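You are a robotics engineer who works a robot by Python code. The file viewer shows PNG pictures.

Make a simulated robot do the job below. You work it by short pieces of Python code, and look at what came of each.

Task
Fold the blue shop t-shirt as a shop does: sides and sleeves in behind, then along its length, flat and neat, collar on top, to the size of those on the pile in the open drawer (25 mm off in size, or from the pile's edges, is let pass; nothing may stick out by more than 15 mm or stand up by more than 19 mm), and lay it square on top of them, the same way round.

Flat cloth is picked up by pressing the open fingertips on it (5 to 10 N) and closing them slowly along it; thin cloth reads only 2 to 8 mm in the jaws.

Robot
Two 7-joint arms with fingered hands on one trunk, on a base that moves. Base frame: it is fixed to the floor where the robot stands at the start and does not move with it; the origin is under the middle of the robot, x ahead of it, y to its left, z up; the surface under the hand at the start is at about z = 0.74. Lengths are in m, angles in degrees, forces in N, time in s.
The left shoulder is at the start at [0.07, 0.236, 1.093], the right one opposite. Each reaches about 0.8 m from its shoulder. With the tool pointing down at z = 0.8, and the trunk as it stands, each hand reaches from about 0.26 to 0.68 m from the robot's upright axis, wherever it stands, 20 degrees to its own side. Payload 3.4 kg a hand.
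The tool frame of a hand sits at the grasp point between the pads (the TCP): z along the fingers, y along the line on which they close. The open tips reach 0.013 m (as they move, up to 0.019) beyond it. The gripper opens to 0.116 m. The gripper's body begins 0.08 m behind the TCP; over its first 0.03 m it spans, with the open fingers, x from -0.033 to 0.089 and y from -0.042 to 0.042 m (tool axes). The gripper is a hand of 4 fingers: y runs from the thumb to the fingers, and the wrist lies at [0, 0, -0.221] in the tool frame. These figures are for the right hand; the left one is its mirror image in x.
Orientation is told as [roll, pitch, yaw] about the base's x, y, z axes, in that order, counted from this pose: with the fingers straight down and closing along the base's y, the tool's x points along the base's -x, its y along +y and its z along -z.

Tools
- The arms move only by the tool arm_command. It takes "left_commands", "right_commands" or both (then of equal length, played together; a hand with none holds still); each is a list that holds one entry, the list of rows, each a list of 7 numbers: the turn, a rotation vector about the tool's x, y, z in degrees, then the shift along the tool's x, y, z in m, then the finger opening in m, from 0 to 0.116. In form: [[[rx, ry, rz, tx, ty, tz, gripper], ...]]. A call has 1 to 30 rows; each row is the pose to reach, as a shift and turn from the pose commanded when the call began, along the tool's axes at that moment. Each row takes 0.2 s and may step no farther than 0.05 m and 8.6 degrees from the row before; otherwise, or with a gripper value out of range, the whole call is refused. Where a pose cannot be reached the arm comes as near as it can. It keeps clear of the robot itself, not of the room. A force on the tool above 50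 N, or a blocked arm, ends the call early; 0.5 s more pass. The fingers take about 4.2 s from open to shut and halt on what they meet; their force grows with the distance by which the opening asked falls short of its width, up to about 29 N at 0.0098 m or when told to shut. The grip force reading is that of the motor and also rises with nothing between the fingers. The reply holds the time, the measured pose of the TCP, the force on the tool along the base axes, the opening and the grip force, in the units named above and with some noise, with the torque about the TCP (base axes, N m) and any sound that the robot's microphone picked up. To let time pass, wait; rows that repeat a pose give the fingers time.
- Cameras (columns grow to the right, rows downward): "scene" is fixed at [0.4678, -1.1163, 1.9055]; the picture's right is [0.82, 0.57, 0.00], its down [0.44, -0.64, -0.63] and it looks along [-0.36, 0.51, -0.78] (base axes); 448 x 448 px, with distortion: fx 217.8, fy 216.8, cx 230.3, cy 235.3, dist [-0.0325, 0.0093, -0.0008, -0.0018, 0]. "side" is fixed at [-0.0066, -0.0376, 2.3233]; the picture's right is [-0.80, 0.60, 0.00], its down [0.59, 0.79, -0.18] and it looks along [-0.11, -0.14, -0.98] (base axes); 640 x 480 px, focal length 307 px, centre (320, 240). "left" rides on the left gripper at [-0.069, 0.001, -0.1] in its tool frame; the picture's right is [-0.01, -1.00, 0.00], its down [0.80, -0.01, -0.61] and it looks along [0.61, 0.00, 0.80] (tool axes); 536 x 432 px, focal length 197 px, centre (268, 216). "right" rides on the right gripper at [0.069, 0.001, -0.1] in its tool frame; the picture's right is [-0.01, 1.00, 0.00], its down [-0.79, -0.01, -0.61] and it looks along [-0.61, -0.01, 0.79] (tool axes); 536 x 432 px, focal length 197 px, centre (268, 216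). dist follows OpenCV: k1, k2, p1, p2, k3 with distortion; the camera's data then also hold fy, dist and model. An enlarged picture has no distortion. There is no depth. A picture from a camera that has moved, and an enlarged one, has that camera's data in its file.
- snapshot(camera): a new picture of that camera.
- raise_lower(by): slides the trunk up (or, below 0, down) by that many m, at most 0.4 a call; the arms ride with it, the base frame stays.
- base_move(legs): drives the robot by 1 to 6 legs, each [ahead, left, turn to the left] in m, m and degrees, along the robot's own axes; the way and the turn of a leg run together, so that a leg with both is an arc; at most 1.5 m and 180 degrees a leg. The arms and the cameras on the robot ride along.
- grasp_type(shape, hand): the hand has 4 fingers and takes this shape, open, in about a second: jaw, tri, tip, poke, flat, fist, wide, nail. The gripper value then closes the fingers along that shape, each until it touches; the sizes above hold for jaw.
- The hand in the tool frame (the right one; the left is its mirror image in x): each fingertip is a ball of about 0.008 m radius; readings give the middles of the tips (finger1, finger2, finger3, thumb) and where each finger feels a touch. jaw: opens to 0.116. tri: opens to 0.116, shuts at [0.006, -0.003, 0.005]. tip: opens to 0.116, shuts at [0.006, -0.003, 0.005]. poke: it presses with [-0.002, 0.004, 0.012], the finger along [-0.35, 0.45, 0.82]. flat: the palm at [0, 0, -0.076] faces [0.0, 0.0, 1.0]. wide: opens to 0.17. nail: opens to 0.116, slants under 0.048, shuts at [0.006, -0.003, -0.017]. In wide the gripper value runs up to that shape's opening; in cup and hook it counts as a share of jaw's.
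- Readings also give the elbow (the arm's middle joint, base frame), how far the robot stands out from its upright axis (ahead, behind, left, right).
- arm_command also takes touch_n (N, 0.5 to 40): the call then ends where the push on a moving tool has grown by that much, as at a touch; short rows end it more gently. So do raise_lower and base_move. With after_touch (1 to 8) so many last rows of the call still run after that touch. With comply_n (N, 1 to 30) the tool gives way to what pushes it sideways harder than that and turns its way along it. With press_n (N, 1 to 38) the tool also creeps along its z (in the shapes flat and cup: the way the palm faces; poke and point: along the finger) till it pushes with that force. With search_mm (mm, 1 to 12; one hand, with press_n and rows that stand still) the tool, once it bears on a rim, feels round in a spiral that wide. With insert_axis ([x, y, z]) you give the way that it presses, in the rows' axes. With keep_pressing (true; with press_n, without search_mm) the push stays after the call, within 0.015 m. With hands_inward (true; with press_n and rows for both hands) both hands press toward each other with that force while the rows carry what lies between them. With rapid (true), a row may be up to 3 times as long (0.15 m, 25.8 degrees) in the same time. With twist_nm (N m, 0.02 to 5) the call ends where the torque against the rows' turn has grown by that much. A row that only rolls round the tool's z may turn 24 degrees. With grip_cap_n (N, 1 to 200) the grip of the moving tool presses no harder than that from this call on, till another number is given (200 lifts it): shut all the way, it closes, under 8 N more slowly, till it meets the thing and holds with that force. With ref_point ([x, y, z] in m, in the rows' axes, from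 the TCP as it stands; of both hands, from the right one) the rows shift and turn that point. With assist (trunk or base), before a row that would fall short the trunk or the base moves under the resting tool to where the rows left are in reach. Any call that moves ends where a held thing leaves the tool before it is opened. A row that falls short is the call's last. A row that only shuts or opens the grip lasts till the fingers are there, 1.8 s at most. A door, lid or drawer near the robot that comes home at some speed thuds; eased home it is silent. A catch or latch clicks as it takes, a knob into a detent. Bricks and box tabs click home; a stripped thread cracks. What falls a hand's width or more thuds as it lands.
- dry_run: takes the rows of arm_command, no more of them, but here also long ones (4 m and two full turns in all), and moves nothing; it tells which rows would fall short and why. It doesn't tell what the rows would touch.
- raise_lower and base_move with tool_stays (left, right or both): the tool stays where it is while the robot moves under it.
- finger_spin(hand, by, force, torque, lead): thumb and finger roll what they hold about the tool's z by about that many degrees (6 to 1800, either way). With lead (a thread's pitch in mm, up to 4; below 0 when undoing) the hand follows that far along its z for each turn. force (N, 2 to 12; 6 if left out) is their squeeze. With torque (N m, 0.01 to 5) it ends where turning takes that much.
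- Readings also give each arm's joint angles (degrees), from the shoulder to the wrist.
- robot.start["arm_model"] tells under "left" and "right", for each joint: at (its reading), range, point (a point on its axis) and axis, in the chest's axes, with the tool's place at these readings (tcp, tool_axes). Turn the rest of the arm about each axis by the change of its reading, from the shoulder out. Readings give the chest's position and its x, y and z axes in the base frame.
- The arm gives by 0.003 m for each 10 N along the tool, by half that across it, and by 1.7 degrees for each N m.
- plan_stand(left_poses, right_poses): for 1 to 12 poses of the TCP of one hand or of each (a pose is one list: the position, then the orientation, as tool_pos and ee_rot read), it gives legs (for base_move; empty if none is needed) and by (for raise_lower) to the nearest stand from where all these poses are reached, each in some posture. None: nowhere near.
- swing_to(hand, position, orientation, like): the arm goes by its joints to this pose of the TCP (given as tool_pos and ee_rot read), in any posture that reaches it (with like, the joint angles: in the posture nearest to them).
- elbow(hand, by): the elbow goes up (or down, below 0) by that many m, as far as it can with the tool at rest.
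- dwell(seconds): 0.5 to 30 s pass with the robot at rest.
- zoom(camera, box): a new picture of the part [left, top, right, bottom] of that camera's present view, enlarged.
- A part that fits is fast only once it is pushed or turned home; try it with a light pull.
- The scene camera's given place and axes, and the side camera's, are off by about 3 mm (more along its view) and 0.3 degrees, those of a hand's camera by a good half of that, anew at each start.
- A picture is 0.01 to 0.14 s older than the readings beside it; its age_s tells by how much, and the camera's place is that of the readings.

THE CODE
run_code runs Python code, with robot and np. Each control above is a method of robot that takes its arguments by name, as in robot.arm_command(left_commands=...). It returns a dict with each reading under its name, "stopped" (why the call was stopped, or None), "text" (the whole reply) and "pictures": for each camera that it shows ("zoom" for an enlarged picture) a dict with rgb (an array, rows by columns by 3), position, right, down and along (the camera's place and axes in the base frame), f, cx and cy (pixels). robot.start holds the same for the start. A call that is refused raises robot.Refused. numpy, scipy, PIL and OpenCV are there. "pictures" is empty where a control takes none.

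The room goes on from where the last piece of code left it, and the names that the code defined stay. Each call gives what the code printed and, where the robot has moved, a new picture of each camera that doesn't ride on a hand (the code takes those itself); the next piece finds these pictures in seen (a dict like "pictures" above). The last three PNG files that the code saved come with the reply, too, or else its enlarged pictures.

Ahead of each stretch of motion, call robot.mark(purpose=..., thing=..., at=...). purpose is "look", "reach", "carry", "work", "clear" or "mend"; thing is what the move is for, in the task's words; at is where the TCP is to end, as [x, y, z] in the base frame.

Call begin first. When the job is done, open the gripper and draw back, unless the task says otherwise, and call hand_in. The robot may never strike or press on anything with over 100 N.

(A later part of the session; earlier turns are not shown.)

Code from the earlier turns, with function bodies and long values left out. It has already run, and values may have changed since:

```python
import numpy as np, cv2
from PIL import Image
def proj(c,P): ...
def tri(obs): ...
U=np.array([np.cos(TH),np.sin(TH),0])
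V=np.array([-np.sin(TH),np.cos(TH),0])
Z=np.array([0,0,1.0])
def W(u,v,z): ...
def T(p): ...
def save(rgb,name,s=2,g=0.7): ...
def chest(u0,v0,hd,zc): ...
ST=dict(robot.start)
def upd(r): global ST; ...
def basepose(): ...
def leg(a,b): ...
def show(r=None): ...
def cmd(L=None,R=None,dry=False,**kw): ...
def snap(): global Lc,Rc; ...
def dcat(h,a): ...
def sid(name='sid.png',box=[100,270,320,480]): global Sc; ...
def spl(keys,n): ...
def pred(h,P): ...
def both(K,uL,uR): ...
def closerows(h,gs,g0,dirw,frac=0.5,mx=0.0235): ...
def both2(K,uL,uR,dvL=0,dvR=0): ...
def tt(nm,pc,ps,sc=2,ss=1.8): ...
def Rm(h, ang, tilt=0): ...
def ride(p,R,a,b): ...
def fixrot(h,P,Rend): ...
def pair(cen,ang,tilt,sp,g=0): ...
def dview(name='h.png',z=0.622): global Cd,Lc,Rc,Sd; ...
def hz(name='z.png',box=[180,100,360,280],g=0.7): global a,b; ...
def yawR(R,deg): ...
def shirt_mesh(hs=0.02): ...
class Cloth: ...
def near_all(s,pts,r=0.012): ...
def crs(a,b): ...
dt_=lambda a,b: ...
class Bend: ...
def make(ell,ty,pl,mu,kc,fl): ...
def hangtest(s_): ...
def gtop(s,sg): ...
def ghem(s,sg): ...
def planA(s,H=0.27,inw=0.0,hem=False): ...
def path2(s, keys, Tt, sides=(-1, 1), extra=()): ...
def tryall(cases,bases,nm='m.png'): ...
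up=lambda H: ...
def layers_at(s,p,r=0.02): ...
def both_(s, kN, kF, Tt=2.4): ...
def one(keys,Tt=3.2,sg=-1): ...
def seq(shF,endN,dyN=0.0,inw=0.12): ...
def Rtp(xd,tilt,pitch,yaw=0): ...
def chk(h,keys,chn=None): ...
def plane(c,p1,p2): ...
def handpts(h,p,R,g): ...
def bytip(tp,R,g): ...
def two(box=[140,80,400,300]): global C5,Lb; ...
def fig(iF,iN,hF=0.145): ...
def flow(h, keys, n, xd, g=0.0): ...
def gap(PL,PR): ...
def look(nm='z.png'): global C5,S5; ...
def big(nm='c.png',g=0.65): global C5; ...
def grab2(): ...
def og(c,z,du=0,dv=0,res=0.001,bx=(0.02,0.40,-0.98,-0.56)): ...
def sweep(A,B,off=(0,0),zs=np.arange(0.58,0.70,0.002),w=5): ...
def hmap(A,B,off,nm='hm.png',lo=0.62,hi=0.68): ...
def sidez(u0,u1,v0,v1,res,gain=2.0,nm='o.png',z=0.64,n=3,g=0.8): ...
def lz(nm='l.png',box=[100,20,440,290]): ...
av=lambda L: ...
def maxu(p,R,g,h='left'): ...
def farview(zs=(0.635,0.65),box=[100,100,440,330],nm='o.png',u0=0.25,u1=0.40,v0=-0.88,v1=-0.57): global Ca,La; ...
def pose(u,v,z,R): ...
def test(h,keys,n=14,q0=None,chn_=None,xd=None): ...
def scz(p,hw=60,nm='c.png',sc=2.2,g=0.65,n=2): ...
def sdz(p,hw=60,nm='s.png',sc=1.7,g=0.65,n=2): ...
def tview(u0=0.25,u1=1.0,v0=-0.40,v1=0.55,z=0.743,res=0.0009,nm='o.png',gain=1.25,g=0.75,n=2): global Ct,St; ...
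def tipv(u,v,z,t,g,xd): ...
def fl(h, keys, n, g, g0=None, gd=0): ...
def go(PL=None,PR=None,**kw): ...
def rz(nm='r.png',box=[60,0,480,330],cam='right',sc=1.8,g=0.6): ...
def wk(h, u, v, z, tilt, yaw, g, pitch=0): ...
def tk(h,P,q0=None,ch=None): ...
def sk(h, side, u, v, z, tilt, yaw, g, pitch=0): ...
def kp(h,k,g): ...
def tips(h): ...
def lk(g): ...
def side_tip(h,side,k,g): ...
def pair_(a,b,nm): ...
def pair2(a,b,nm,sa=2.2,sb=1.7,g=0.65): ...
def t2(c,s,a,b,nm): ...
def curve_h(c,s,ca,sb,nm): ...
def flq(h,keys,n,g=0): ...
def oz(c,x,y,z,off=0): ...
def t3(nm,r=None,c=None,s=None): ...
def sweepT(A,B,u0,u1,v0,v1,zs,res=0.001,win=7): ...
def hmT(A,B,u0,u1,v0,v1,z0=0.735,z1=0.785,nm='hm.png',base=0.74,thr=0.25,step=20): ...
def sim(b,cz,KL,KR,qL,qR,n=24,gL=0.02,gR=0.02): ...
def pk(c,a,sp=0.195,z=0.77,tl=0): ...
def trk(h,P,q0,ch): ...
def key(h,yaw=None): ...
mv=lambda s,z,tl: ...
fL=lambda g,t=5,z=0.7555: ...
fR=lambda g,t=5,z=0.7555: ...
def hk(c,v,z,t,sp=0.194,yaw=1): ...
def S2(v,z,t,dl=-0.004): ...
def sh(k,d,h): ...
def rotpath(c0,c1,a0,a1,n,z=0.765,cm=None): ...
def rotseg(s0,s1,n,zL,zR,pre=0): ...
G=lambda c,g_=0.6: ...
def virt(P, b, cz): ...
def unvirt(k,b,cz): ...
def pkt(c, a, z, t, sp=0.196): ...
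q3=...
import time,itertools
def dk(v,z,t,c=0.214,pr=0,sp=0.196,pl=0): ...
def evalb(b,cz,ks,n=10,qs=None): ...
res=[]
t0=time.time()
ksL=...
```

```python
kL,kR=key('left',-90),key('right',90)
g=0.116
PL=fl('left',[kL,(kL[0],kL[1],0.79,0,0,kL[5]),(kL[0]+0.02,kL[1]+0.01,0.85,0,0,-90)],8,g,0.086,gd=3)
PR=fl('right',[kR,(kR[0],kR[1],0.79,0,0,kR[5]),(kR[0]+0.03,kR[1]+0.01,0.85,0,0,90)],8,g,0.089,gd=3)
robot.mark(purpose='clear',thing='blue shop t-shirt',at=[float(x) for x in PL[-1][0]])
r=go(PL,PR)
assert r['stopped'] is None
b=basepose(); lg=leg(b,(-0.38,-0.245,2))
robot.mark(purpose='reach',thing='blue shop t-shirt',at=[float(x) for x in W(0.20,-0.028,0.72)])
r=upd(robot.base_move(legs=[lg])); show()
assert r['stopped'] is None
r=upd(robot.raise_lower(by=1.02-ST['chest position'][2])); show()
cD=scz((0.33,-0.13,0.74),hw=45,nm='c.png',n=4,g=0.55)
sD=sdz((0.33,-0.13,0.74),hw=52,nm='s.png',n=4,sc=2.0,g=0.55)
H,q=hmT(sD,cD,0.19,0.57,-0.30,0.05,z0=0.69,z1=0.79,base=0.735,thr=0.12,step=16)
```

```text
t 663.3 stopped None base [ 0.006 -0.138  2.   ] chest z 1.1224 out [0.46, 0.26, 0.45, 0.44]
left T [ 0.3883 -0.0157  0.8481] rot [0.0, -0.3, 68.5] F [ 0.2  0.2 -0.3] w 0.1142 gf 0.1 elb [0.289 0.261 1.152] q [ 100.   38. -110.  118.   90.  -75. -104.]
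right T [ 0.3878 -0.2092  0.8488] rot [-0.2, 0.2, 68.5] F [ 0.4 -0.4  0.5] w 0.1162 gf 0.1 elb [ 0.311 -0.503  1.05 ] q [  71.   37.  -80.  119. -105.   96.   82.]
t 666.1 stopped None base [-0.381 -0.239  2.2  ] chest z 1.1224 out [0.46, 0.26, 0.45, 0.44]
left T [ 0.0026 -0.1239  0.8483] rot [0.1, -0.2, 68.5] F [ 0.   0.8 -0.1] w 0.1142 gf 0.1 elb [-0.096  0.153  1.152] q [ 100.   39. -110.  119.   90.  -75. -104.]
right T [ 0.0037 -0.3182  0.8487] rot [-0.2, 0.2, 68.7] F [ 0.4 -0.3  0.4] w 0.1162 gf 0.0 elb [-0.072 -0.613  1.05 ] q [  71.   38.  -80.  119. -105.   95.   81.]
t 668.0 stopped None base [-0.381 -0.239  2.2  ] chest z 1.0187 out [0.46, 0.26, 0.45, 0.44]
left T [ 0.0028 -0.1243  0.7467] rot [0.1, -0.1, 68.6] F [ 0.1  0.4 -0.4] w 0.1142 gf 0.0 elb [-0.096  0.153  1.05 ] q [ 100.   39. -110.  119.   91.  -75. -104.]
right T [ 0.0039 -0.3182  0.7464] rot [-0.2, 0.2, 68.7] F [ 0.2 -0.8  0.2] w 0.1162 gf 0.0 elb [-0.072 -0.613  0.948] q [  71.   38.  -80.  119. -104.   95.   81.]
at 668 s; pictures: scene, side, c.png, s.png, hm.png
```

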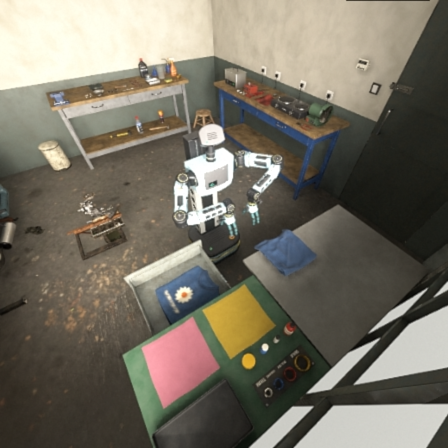

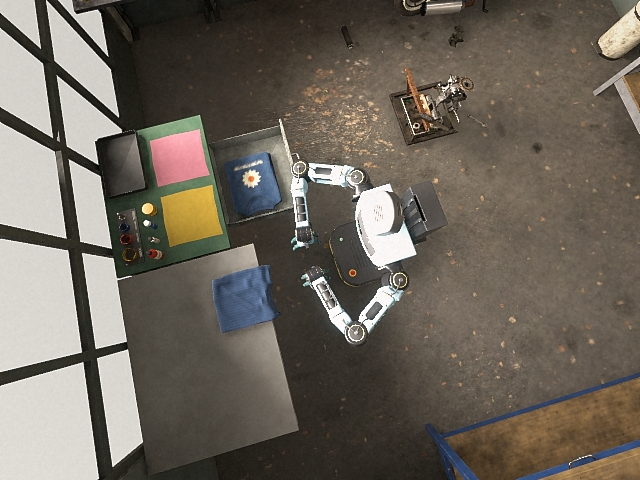

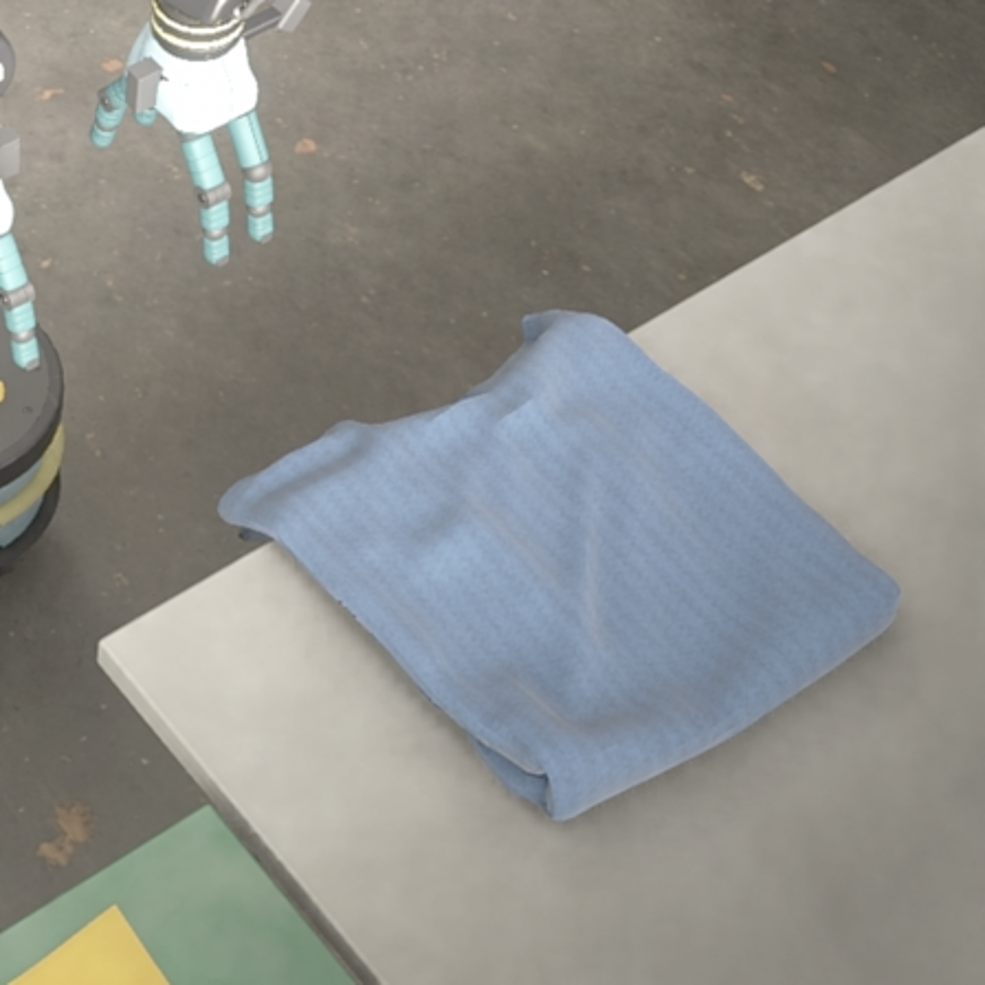

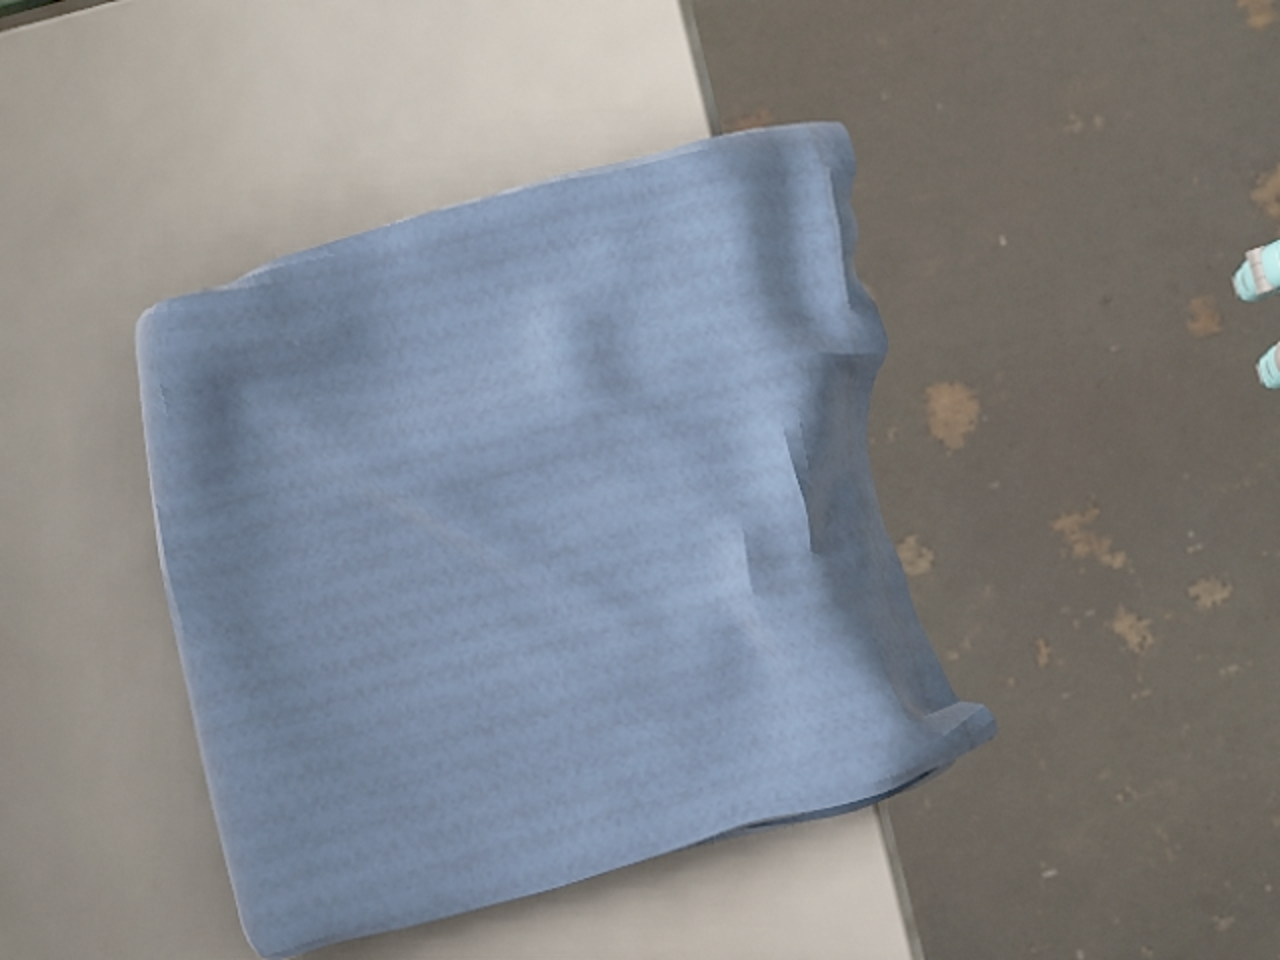

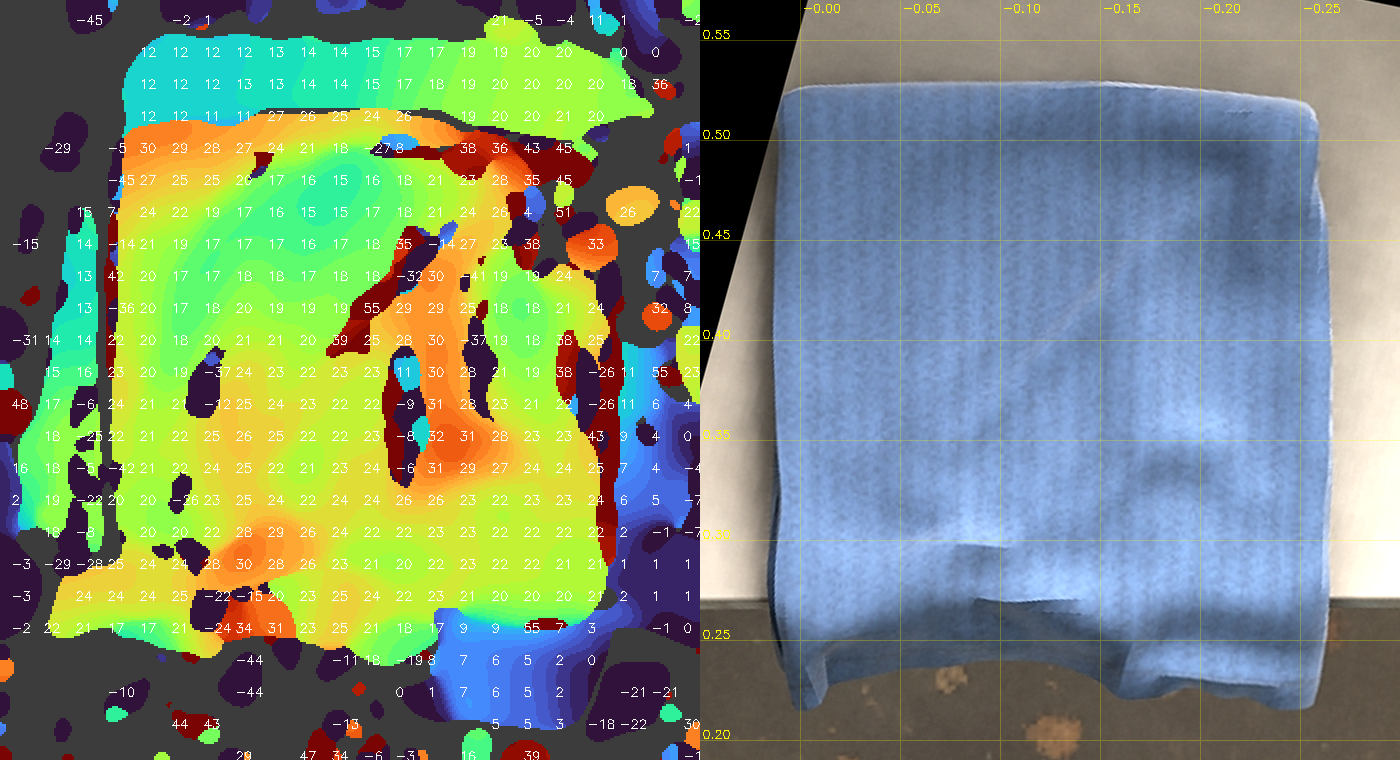

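```python
kL,kR=key('left',-90),key('right',90)
cv_=-0.1255; g=0.116
l,r_=pkt((0.165,cv_),-90,0.725,-70)
PL=fl('left',[kL,l],16,g); PR=fl('right',[kR,r_],16,g)
# dry run through to the pinch
ks=[pkt((0.28,cv_),-90,0.72,-70),pkt((0.262,cv_),-90,0.75,-70)]
print(cmd(PL+fl('left',[l]+[k[0] for k in ks],10,g),PR+fl('right',[r_]+[k[1] for k in ks],10,g),dry=True)['text'][:200])
robot.mark(purpose='reach',thing='blue shop t-shirt',at=[float(x) for x in PL[-1][0]])
r=go(PL,PR)
snap(); save(np.hstack([Lc['rgb'],Rc['rgb']]),'h.png',1.5,0.6)
```

```text
every row is in reach
left fingertips at the last pose, as now bent (base frame): [[0.225, -0.097, 0.687], [0.211, -0.132, 0.687], [0.252, -0.148, 0.809], [0.266, -0.113, 0.808]]
right fingertips at t
t 672.8 stopped None base [-0.381 -0.239  2.2  ] chest z 1.0191 out [0.59, 0.26, 0.51, 0.3]
left T [ 0.1653 -0.0273  0.7242] rot [-69.9, -0.1, 68.8] F [-0.6 -0.3 -0.8] w 0.1158 gf 0.1 elb [-0.141  0.2    0.978] q [  82.   51. -125.  117.  -18.  -66.  -62.]
right T [ 0.1661 -0.2241  0.7242] rot [-70.0, -0.1, 68.7] F [ 1.2  0.4 -1.1] w 0.1162 gf 0.0 elb [-0.027 -0.451  1.005] q [  91.    1. -132.   98. -164.   85.  133.]
at 673 s; pictures: scene, side, h.png
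```

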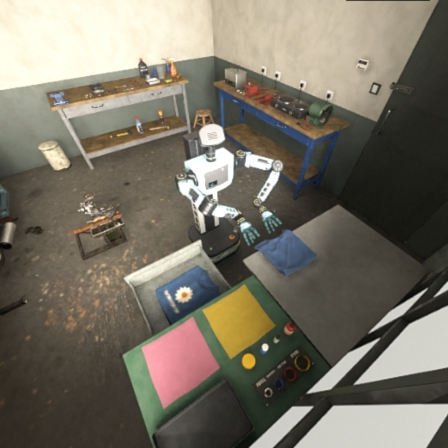

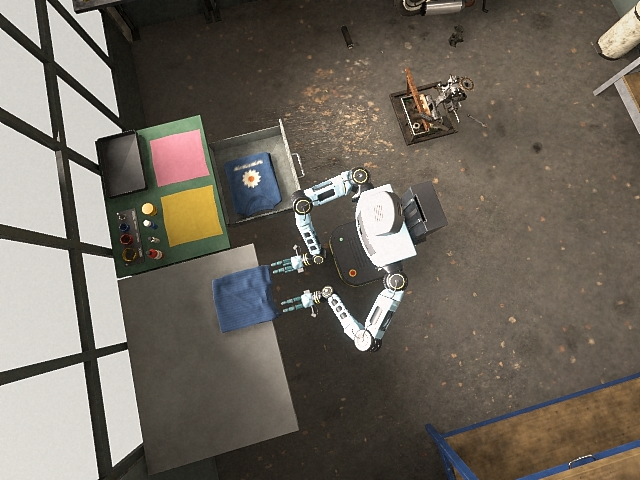

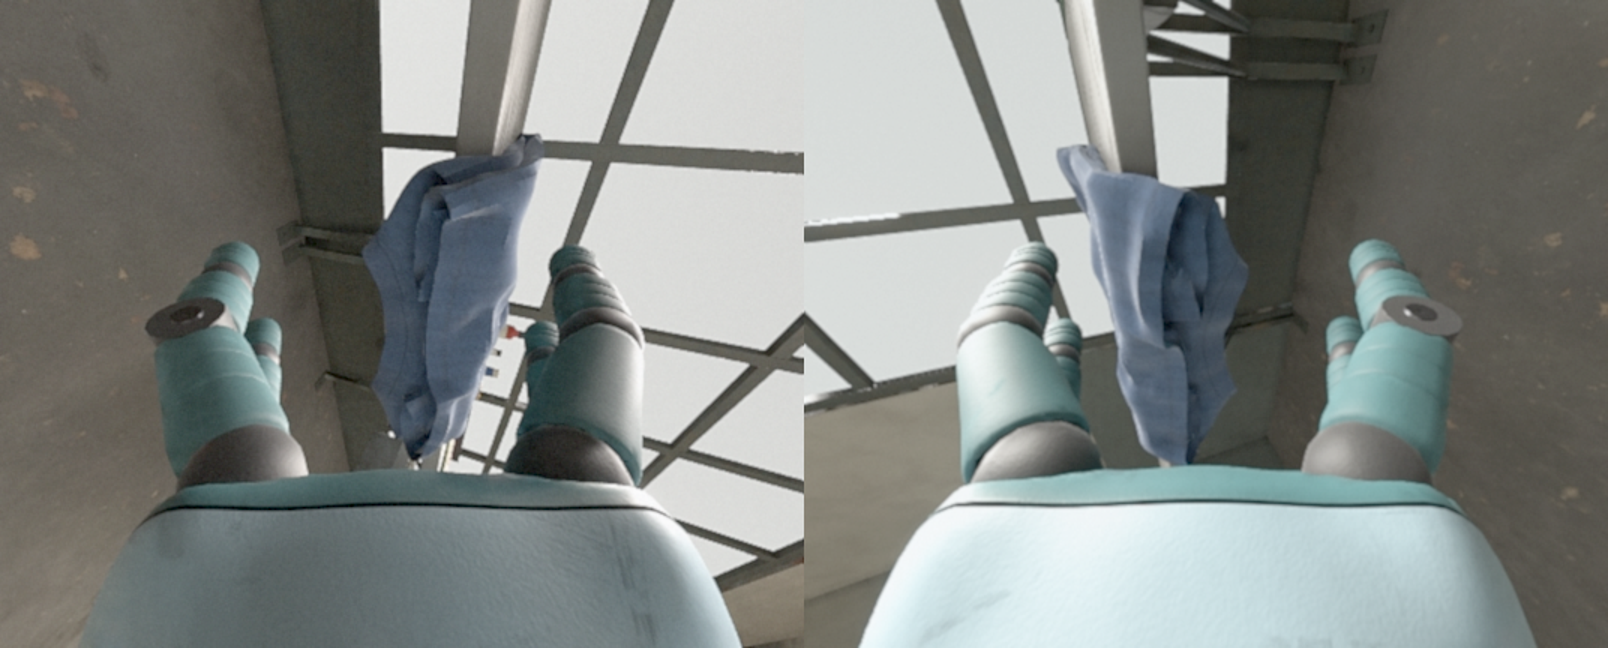

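```python
a=av([robot.zoom(camera='left',box=[190,70,410,320])['pictures']['zoom'] for _ in range(3)]); b=av([robot.zoom(camera='right',box=[126,70,346,320])['pictures']['zoom'] for _ in range(3)])
save(a['rgb'].astype(np.uint8),'a.png',2.2,0.6); save(b['rgb'].astype(np.uint8),'b.png',2.2,0.6)
# collar tips from the two plain pictures
for nm,o in (('left collar tip',[(Lc,362/1.5,250/1.5),(Rc,(1238-804)/1.5,388/1.5)]),('right collar tip',[(Lc,371/1.5,385/1.5),(Rc,(1248-804)/1.5,268/1.5)])):
    p,e=tri(o); print(nm,np.round(T(p),4),np.round(e,4))
# frontal rectified views (plane u=0.24)
def front(c,u=0.24,v0=-0.30,v1=0.05,z0=0.65,z1=0.80,res=0.0003):
    vs=np.arange(v1,v0,-res); zs=np.arange(z1,z0,-res); VV,ZZ=np.meshgrid(vs,zs); P=u*U+VV[...,None]*V+ZZ[...,None]*Z
    uv=proj(c,P).astype(np.float32)-0.5
    im=cv2.remap(np.ascontiguousarray(G(c)['rgb']),uv[...,0],uv[...,1],cv2.INTER_CUBIC); ov=im.copy()
    for g_ in np.arange(0.66,z1,0.02):
        r_=int(round((z1-g_)/res)); cv2.line(ov,(0,r_),(im.shape[1],r_),(255,255,0),1); [cv2.putText(I,'%.2f'%g_,(2,r_-2),0,0.45,(255,0,0),1) for I in (im,ov)]
    for g_ in np.arange(-0.30,v1,0.02):
        q_=int(round((v1-g_)/res)); cv2.line(ov,(q_,0),(q_,im.shape[0]),(255,255,0),1); [cv2.putText(I,'%.2f'%g_,(q_+2,12),0,0.45,(255,0,0),1) for I in (im,ov)]
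    return cv2.addWeighted(im,0.75,ov,0.25,0)
Image.fromarray(np.vstack([front(a),front(b)])).save('o.png')
```

```text
left collar tip [ 0.2569 -0.0485  0.6586] [0.0011 0.0011]
right collar tip [ 0.2512 -0.1914  0.6612] [0.0004 0.0004]
at 673 s; pictures: a.png, b.png, o.png
```

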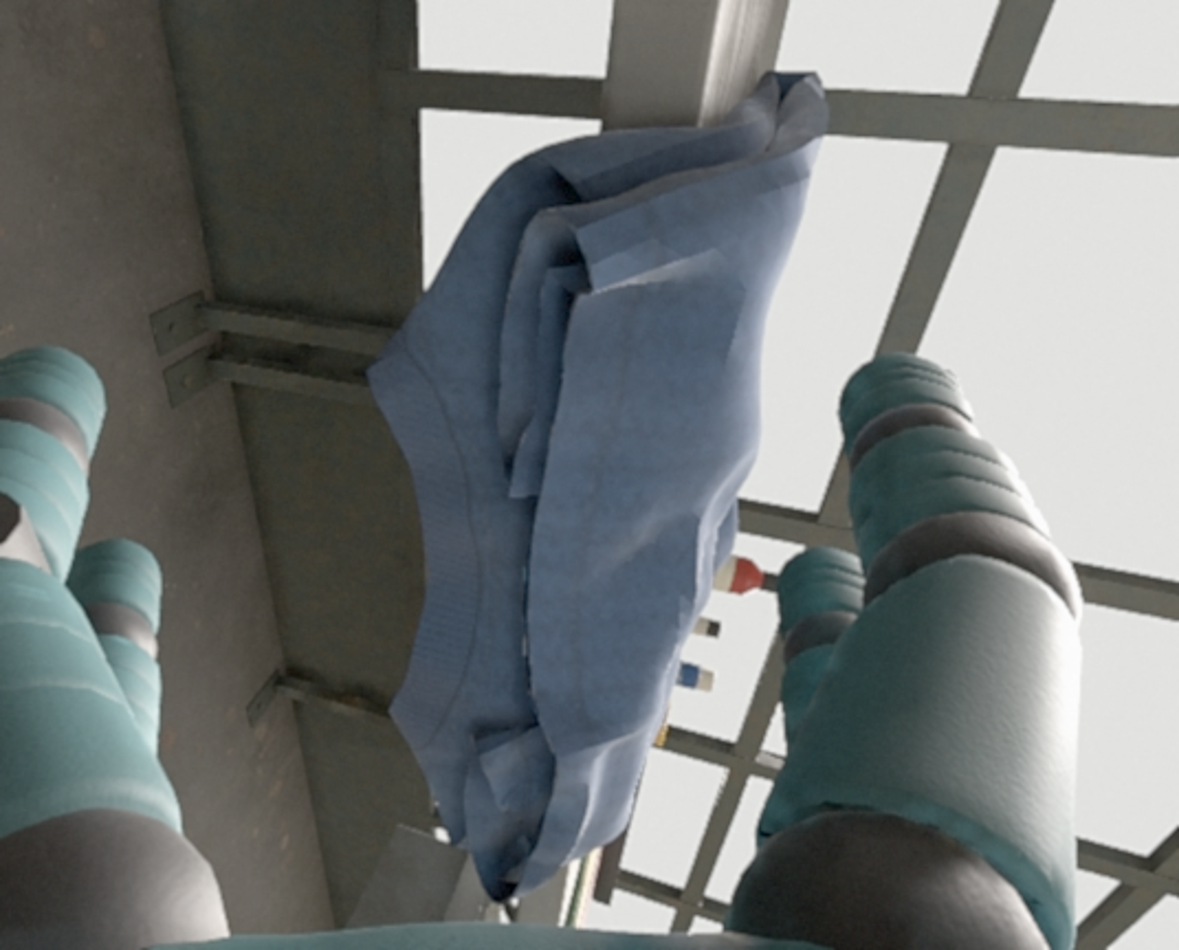

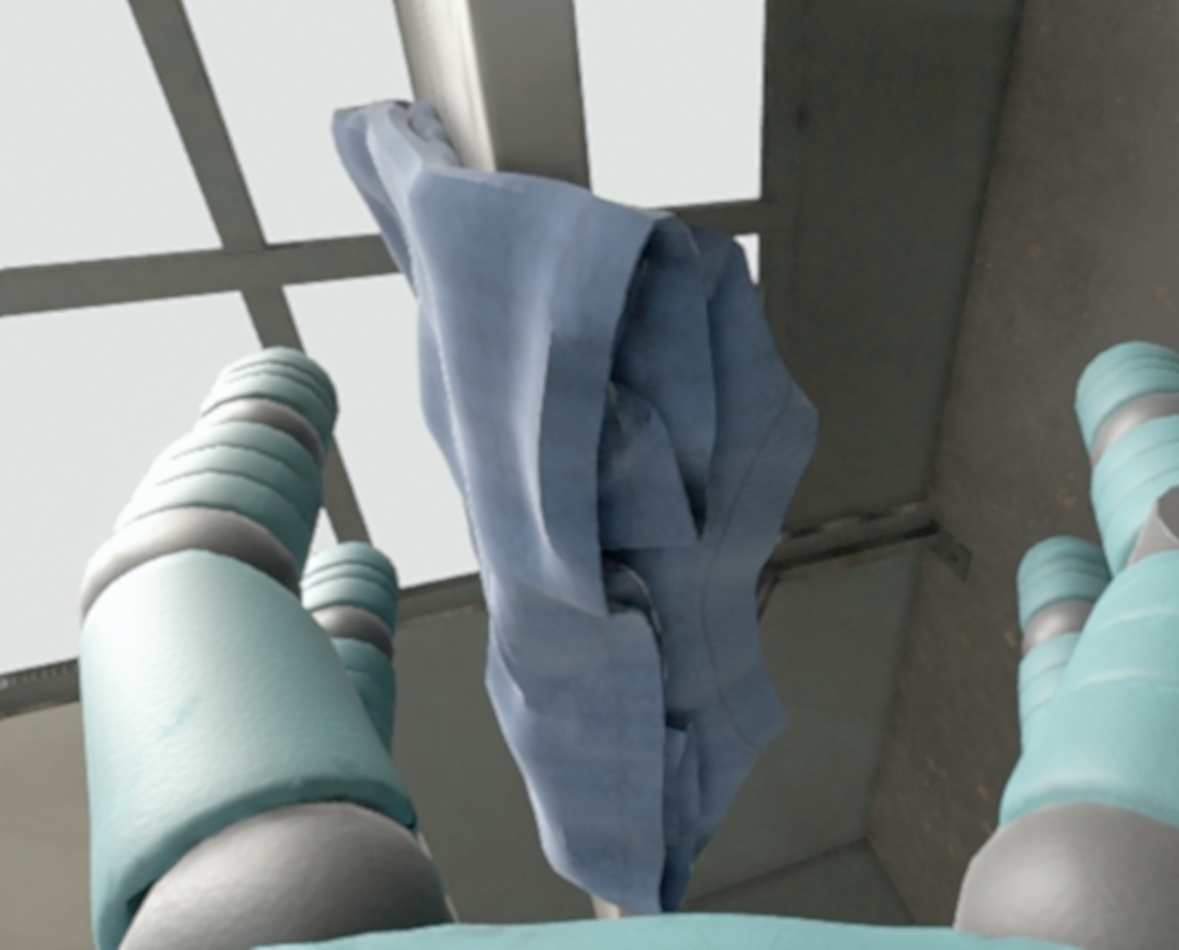

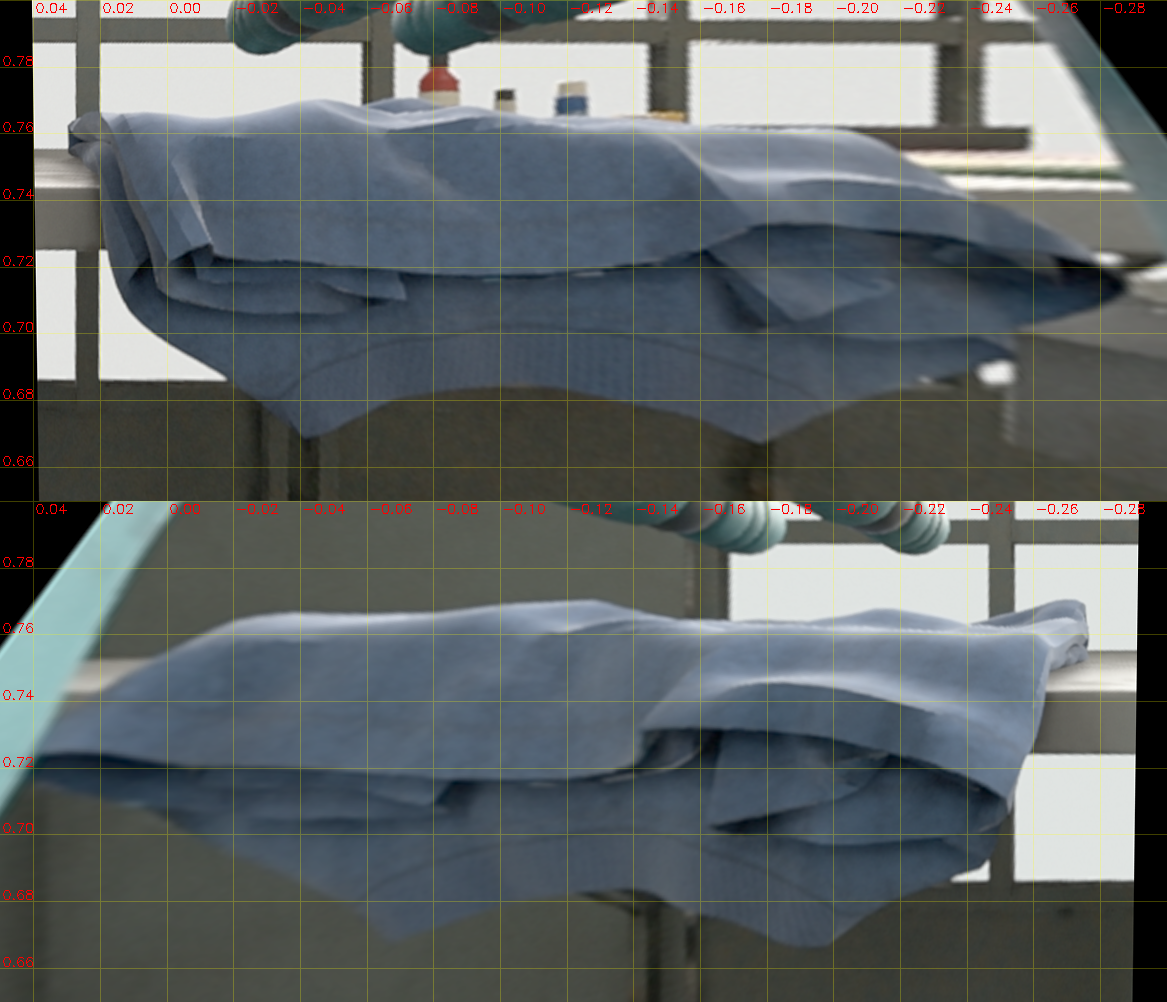

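```python
cD=scz((0.16,-0.24,0.73),hw=30,nm='c.png',n=4,g=0.7)
def prof(c,v,u0=0.02,u1=0.36,z0=0.60,z1=0.86,res=0.0003,g_=0.7):
    us=np.arange(u0,u1,res); zs=np.arange(z1,z0,-res); UU,ZZ=np.meshgrid(us,zs); P=v*V+UU[...,None]*U+ZZ[...,None]*Z
    uv=proj(c,P).astype(np.float32)-0.5; uv[((P-c['position'])@c['along'])<0.01]=-10
    im=cv2.remap(np.ascontiguousarray(G(c,g_)['rgb']),uv[...,0],uv[...,1],cv2.INTER_CUBIC); ov=im.copy()
    for q in np.arange(np.ceil(z0/0.02)*0.02,z1,0.02):
        r_=int(round((z1-q)/res)); cv2.line(ov,(0,r_),(im.shape[1],r_),(255,255,0),1); [cv2.putText(I,'%.2f'%q,(2,r_-2),0,0.45,(255,0,0),1) for I in (im,ov)]
    for q in np.arange(np.ceil(u0/0.02)*0.02,u1,0.02):
        q_=int(round((q-u0)/res)); cv2.line(ov,(q_,0),(q_,im.shape[0]),(255,255,0),1); [cv2.putText(I,'%.2f'%q,(q_+2,12),0,0.45,(255,0,0),1) for I in (im,ov)]
    return cv2.addWeighted(im,0.75,ov,0.25,0)
Image.fromarray(prof(cD,-0.243)).save('o.png')
snap()
Image.fromarray(prof(Rc,-0.243,u0=0.04,u1=0.30,z0=0.62,z1=0.84,res=0.00025)).save('p.png')
print(np.round(side_tip('right',1,key('right',90),0.116),3),np.round(side_tip('right',-1,key('right',90),0.116),3))
```

```text
[ 0.148 -0.224  0.66 ] [ 0.193 -0.224  0.785]
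at 673 s; pictures: c.png, o.png, p.png
```

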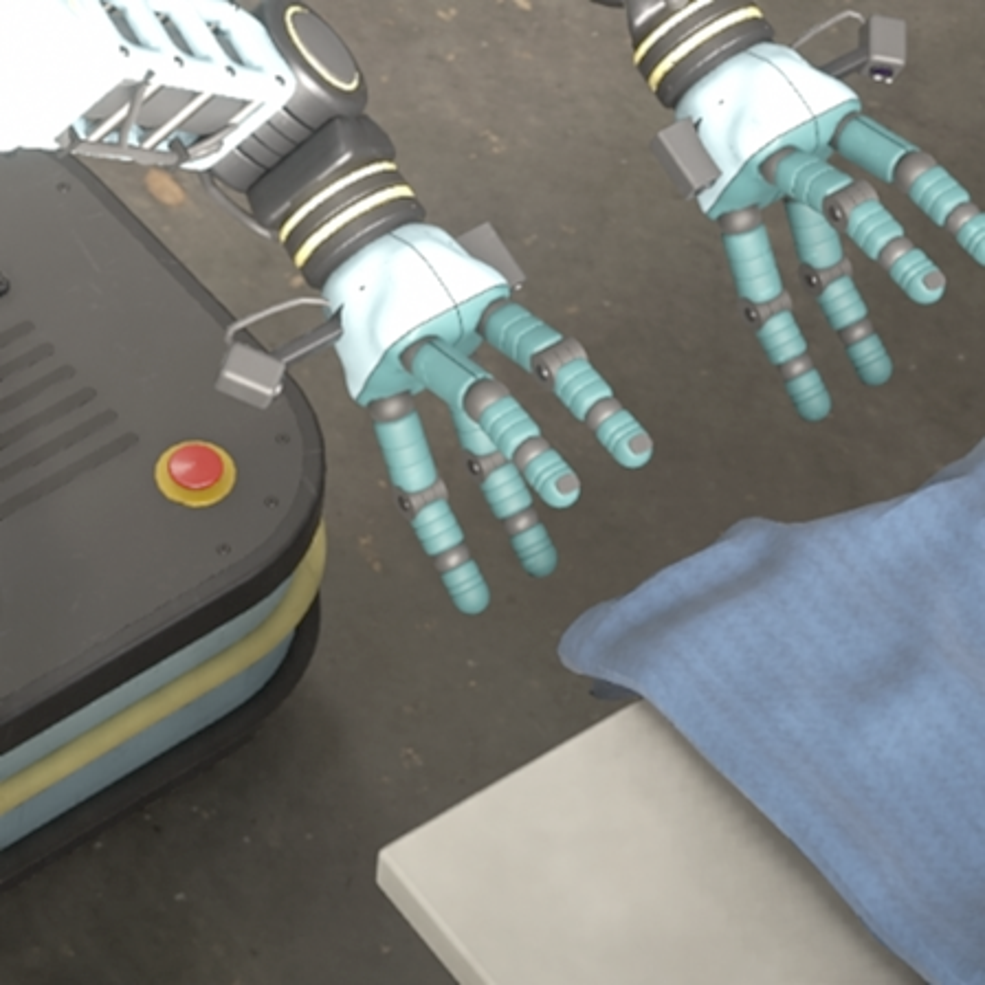

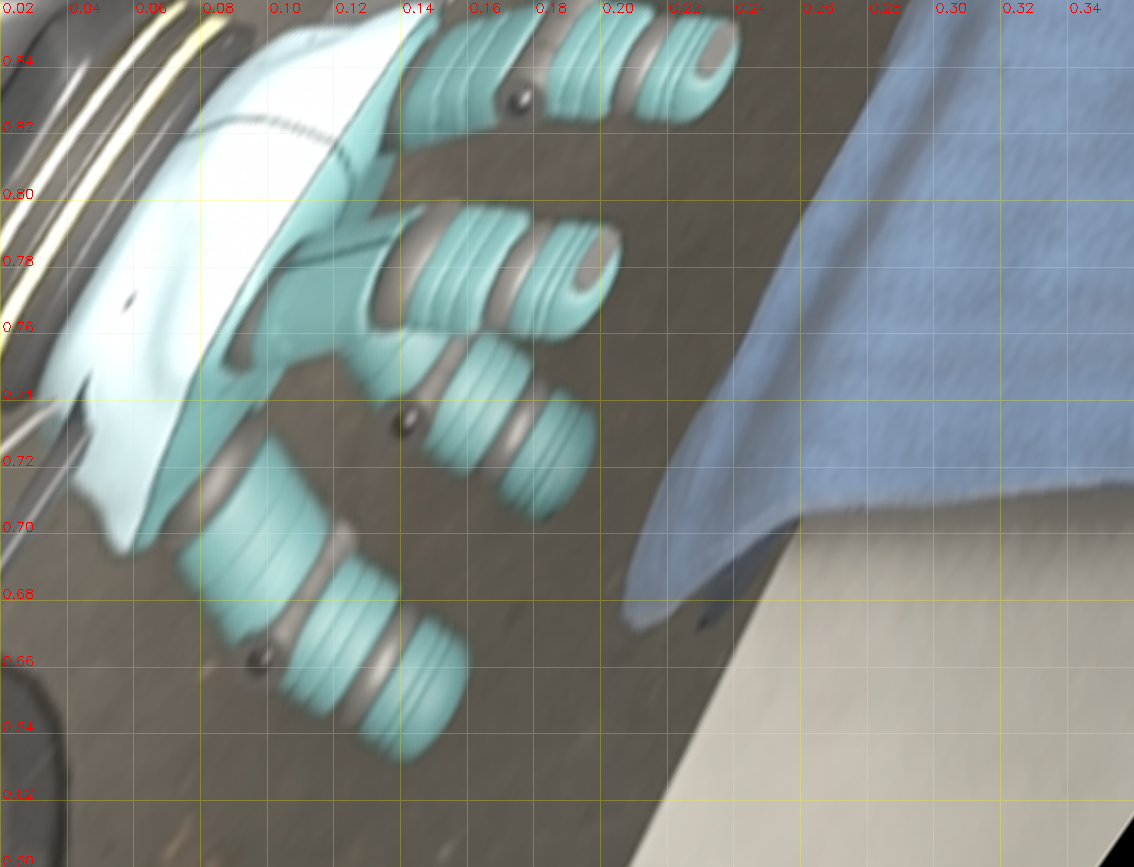

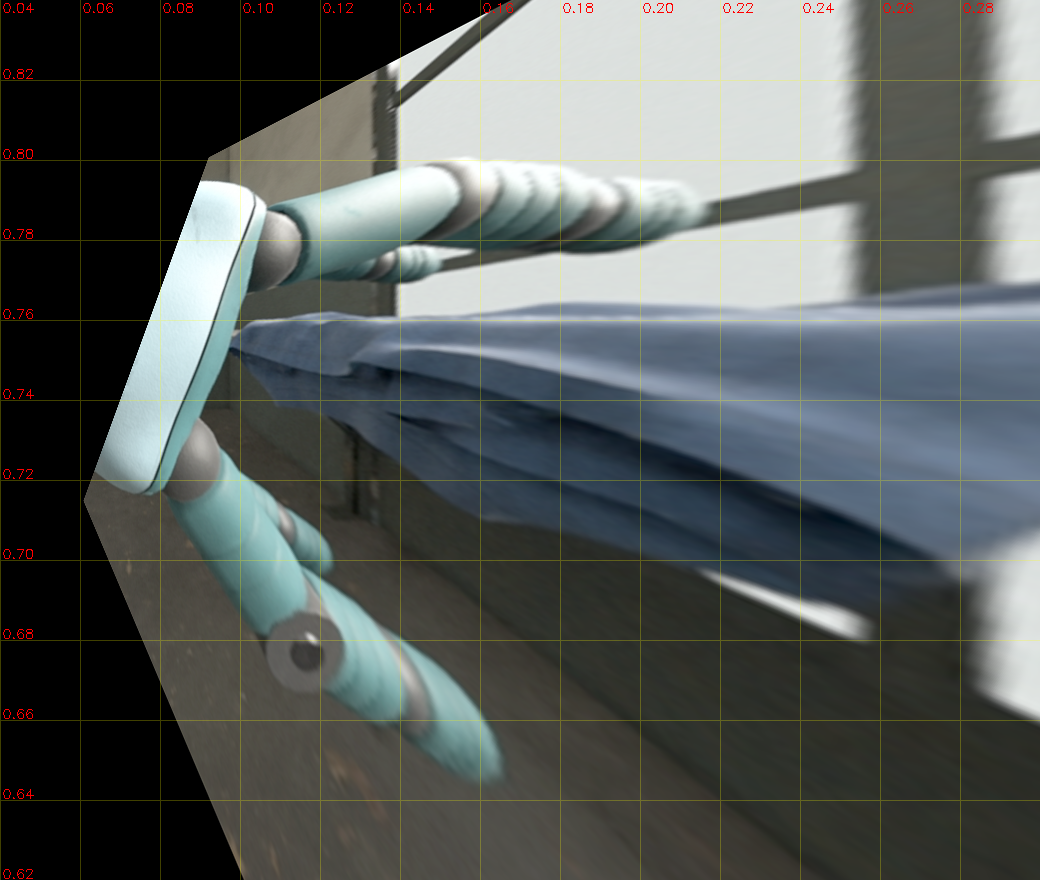

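```python
vL,vR=-0.0235,-0.2255
def LK(u,z,g,t,dzR=0.0):
    # keys from the lower fingertips' ball centres
    return sk('left',-1,u,vL,z,-t,-90,g), sk('right',1,u,vR,z+dzR,t,90,g)
print(np.round(LK(0.298,0.646,0.116,79),4), np.round(side_tip('left',1,LK(0.298,0.646,0.116,79)[0],0.116),3))
kL,kR=key('left',-90),key('right',90)
for t in (76,79,82):
    ks=[LK(0.21,0.646,0.116,t),LK(0.298,0.646,0.116,t)]
    PL=fl('left',[kL]+[k[0] for k in ks],14,0.116); PR=fl('right',[kR]+[k[1] for k in ks],14,0.116)
    more=[(0.283,0.668,0.094),(0.258,0.692,0.070),(0.241,0.712,0.05),(0.236,0.735,0.028)]
    ML=[kp('left',LK(u,z,g,t)[0],g) for u,z,g in more]; MR=[kp('right',LK(u,z,g,t)[1],g) for u,z,g in more]
    print(t,cmd(PL+ML,PR+MR,dry=True)['text'].split('left fingertips')[0][:300])
```

```text
[[  0.3057  -0.0235   0.7117 -79.       0.     -90.    ]
 [  0.3057  -0.2255   0.7117  79.       0.      90.    ]] [ 0.323 -0.024  0.776]
76 every row is in reach

79 every row is in reach

82 right hand would fall short: row 8, 9, 10, 11, 12, 13, 14 (row 8: joint 3, 5 at its end (1 is at the shoulder); short by 0.007 m and 1.0 degrees; another posture of the arm reaches the last pose; with assist the robot looks for a place from which the rows are in reach)
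at 673 s; pictures: scene, side
```

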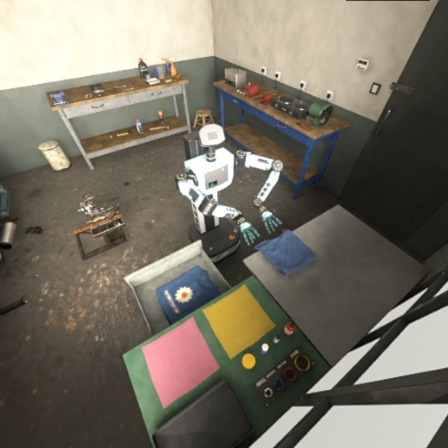

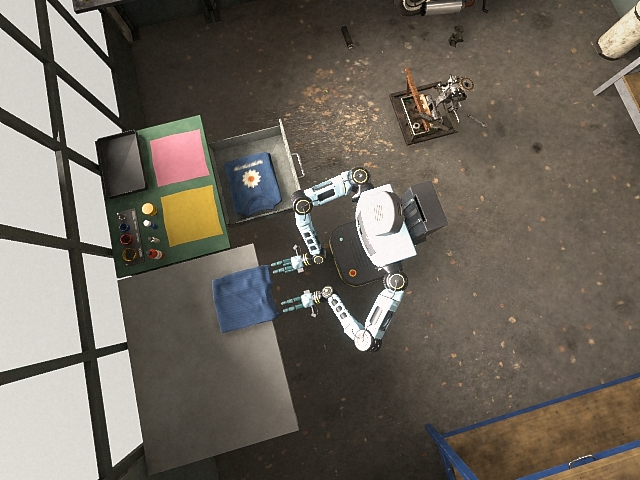

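```python
t=79; g=0.116
ks=[LK(0.21,0.646,g,t),LK(0.262,0.646,g,t),LK(0.288,0.648,g,t)]
PL=fl('left',[kL]+[k[0] for k in ks],13,g); PR=fl('right',[kR]+[k[1] for k in ks],13,g)
robot.mark(purpose='reach',thing='blue shop t-shirt',at=[float(x) for x in PL[-1][0]])
r=go(PL,PR)
snap(); save(np.hstack([Lc['rgb'],Rc['rgb']]),'h.png',1.5,0.6)
hz('z.png',box=[120,60,420,330],g=0.6)
```

```text
t 676.1 stopped None base [-0.381 -0.239  2.2  ] chest z 1.0201 out [0.71, 0.26, 0.45, 0.3]
left T [ 0.2959 -0.0236  0.7143] rot [-79.2, 0.3, 68.5] F [-0.5 -0.3 -0.6] w 0.1158 gf 0.1 elb [-0.096  0.14   0.949] q [  76.   35. -119.   82.  -26.  -52.  -49.]
right T [ 0.2958 -0.2255  0.7137] rot [-79.0, 0.2, 68.6] F [ 1.4  0.1 -2.7] w 0.1162 gf 0.1 elb [-0.039 -0.404  0.977] q [  86.  -10. -145.   62. -165.   65.  139.]
at 676 s; pictures: scene, side, h.png, z.png
```

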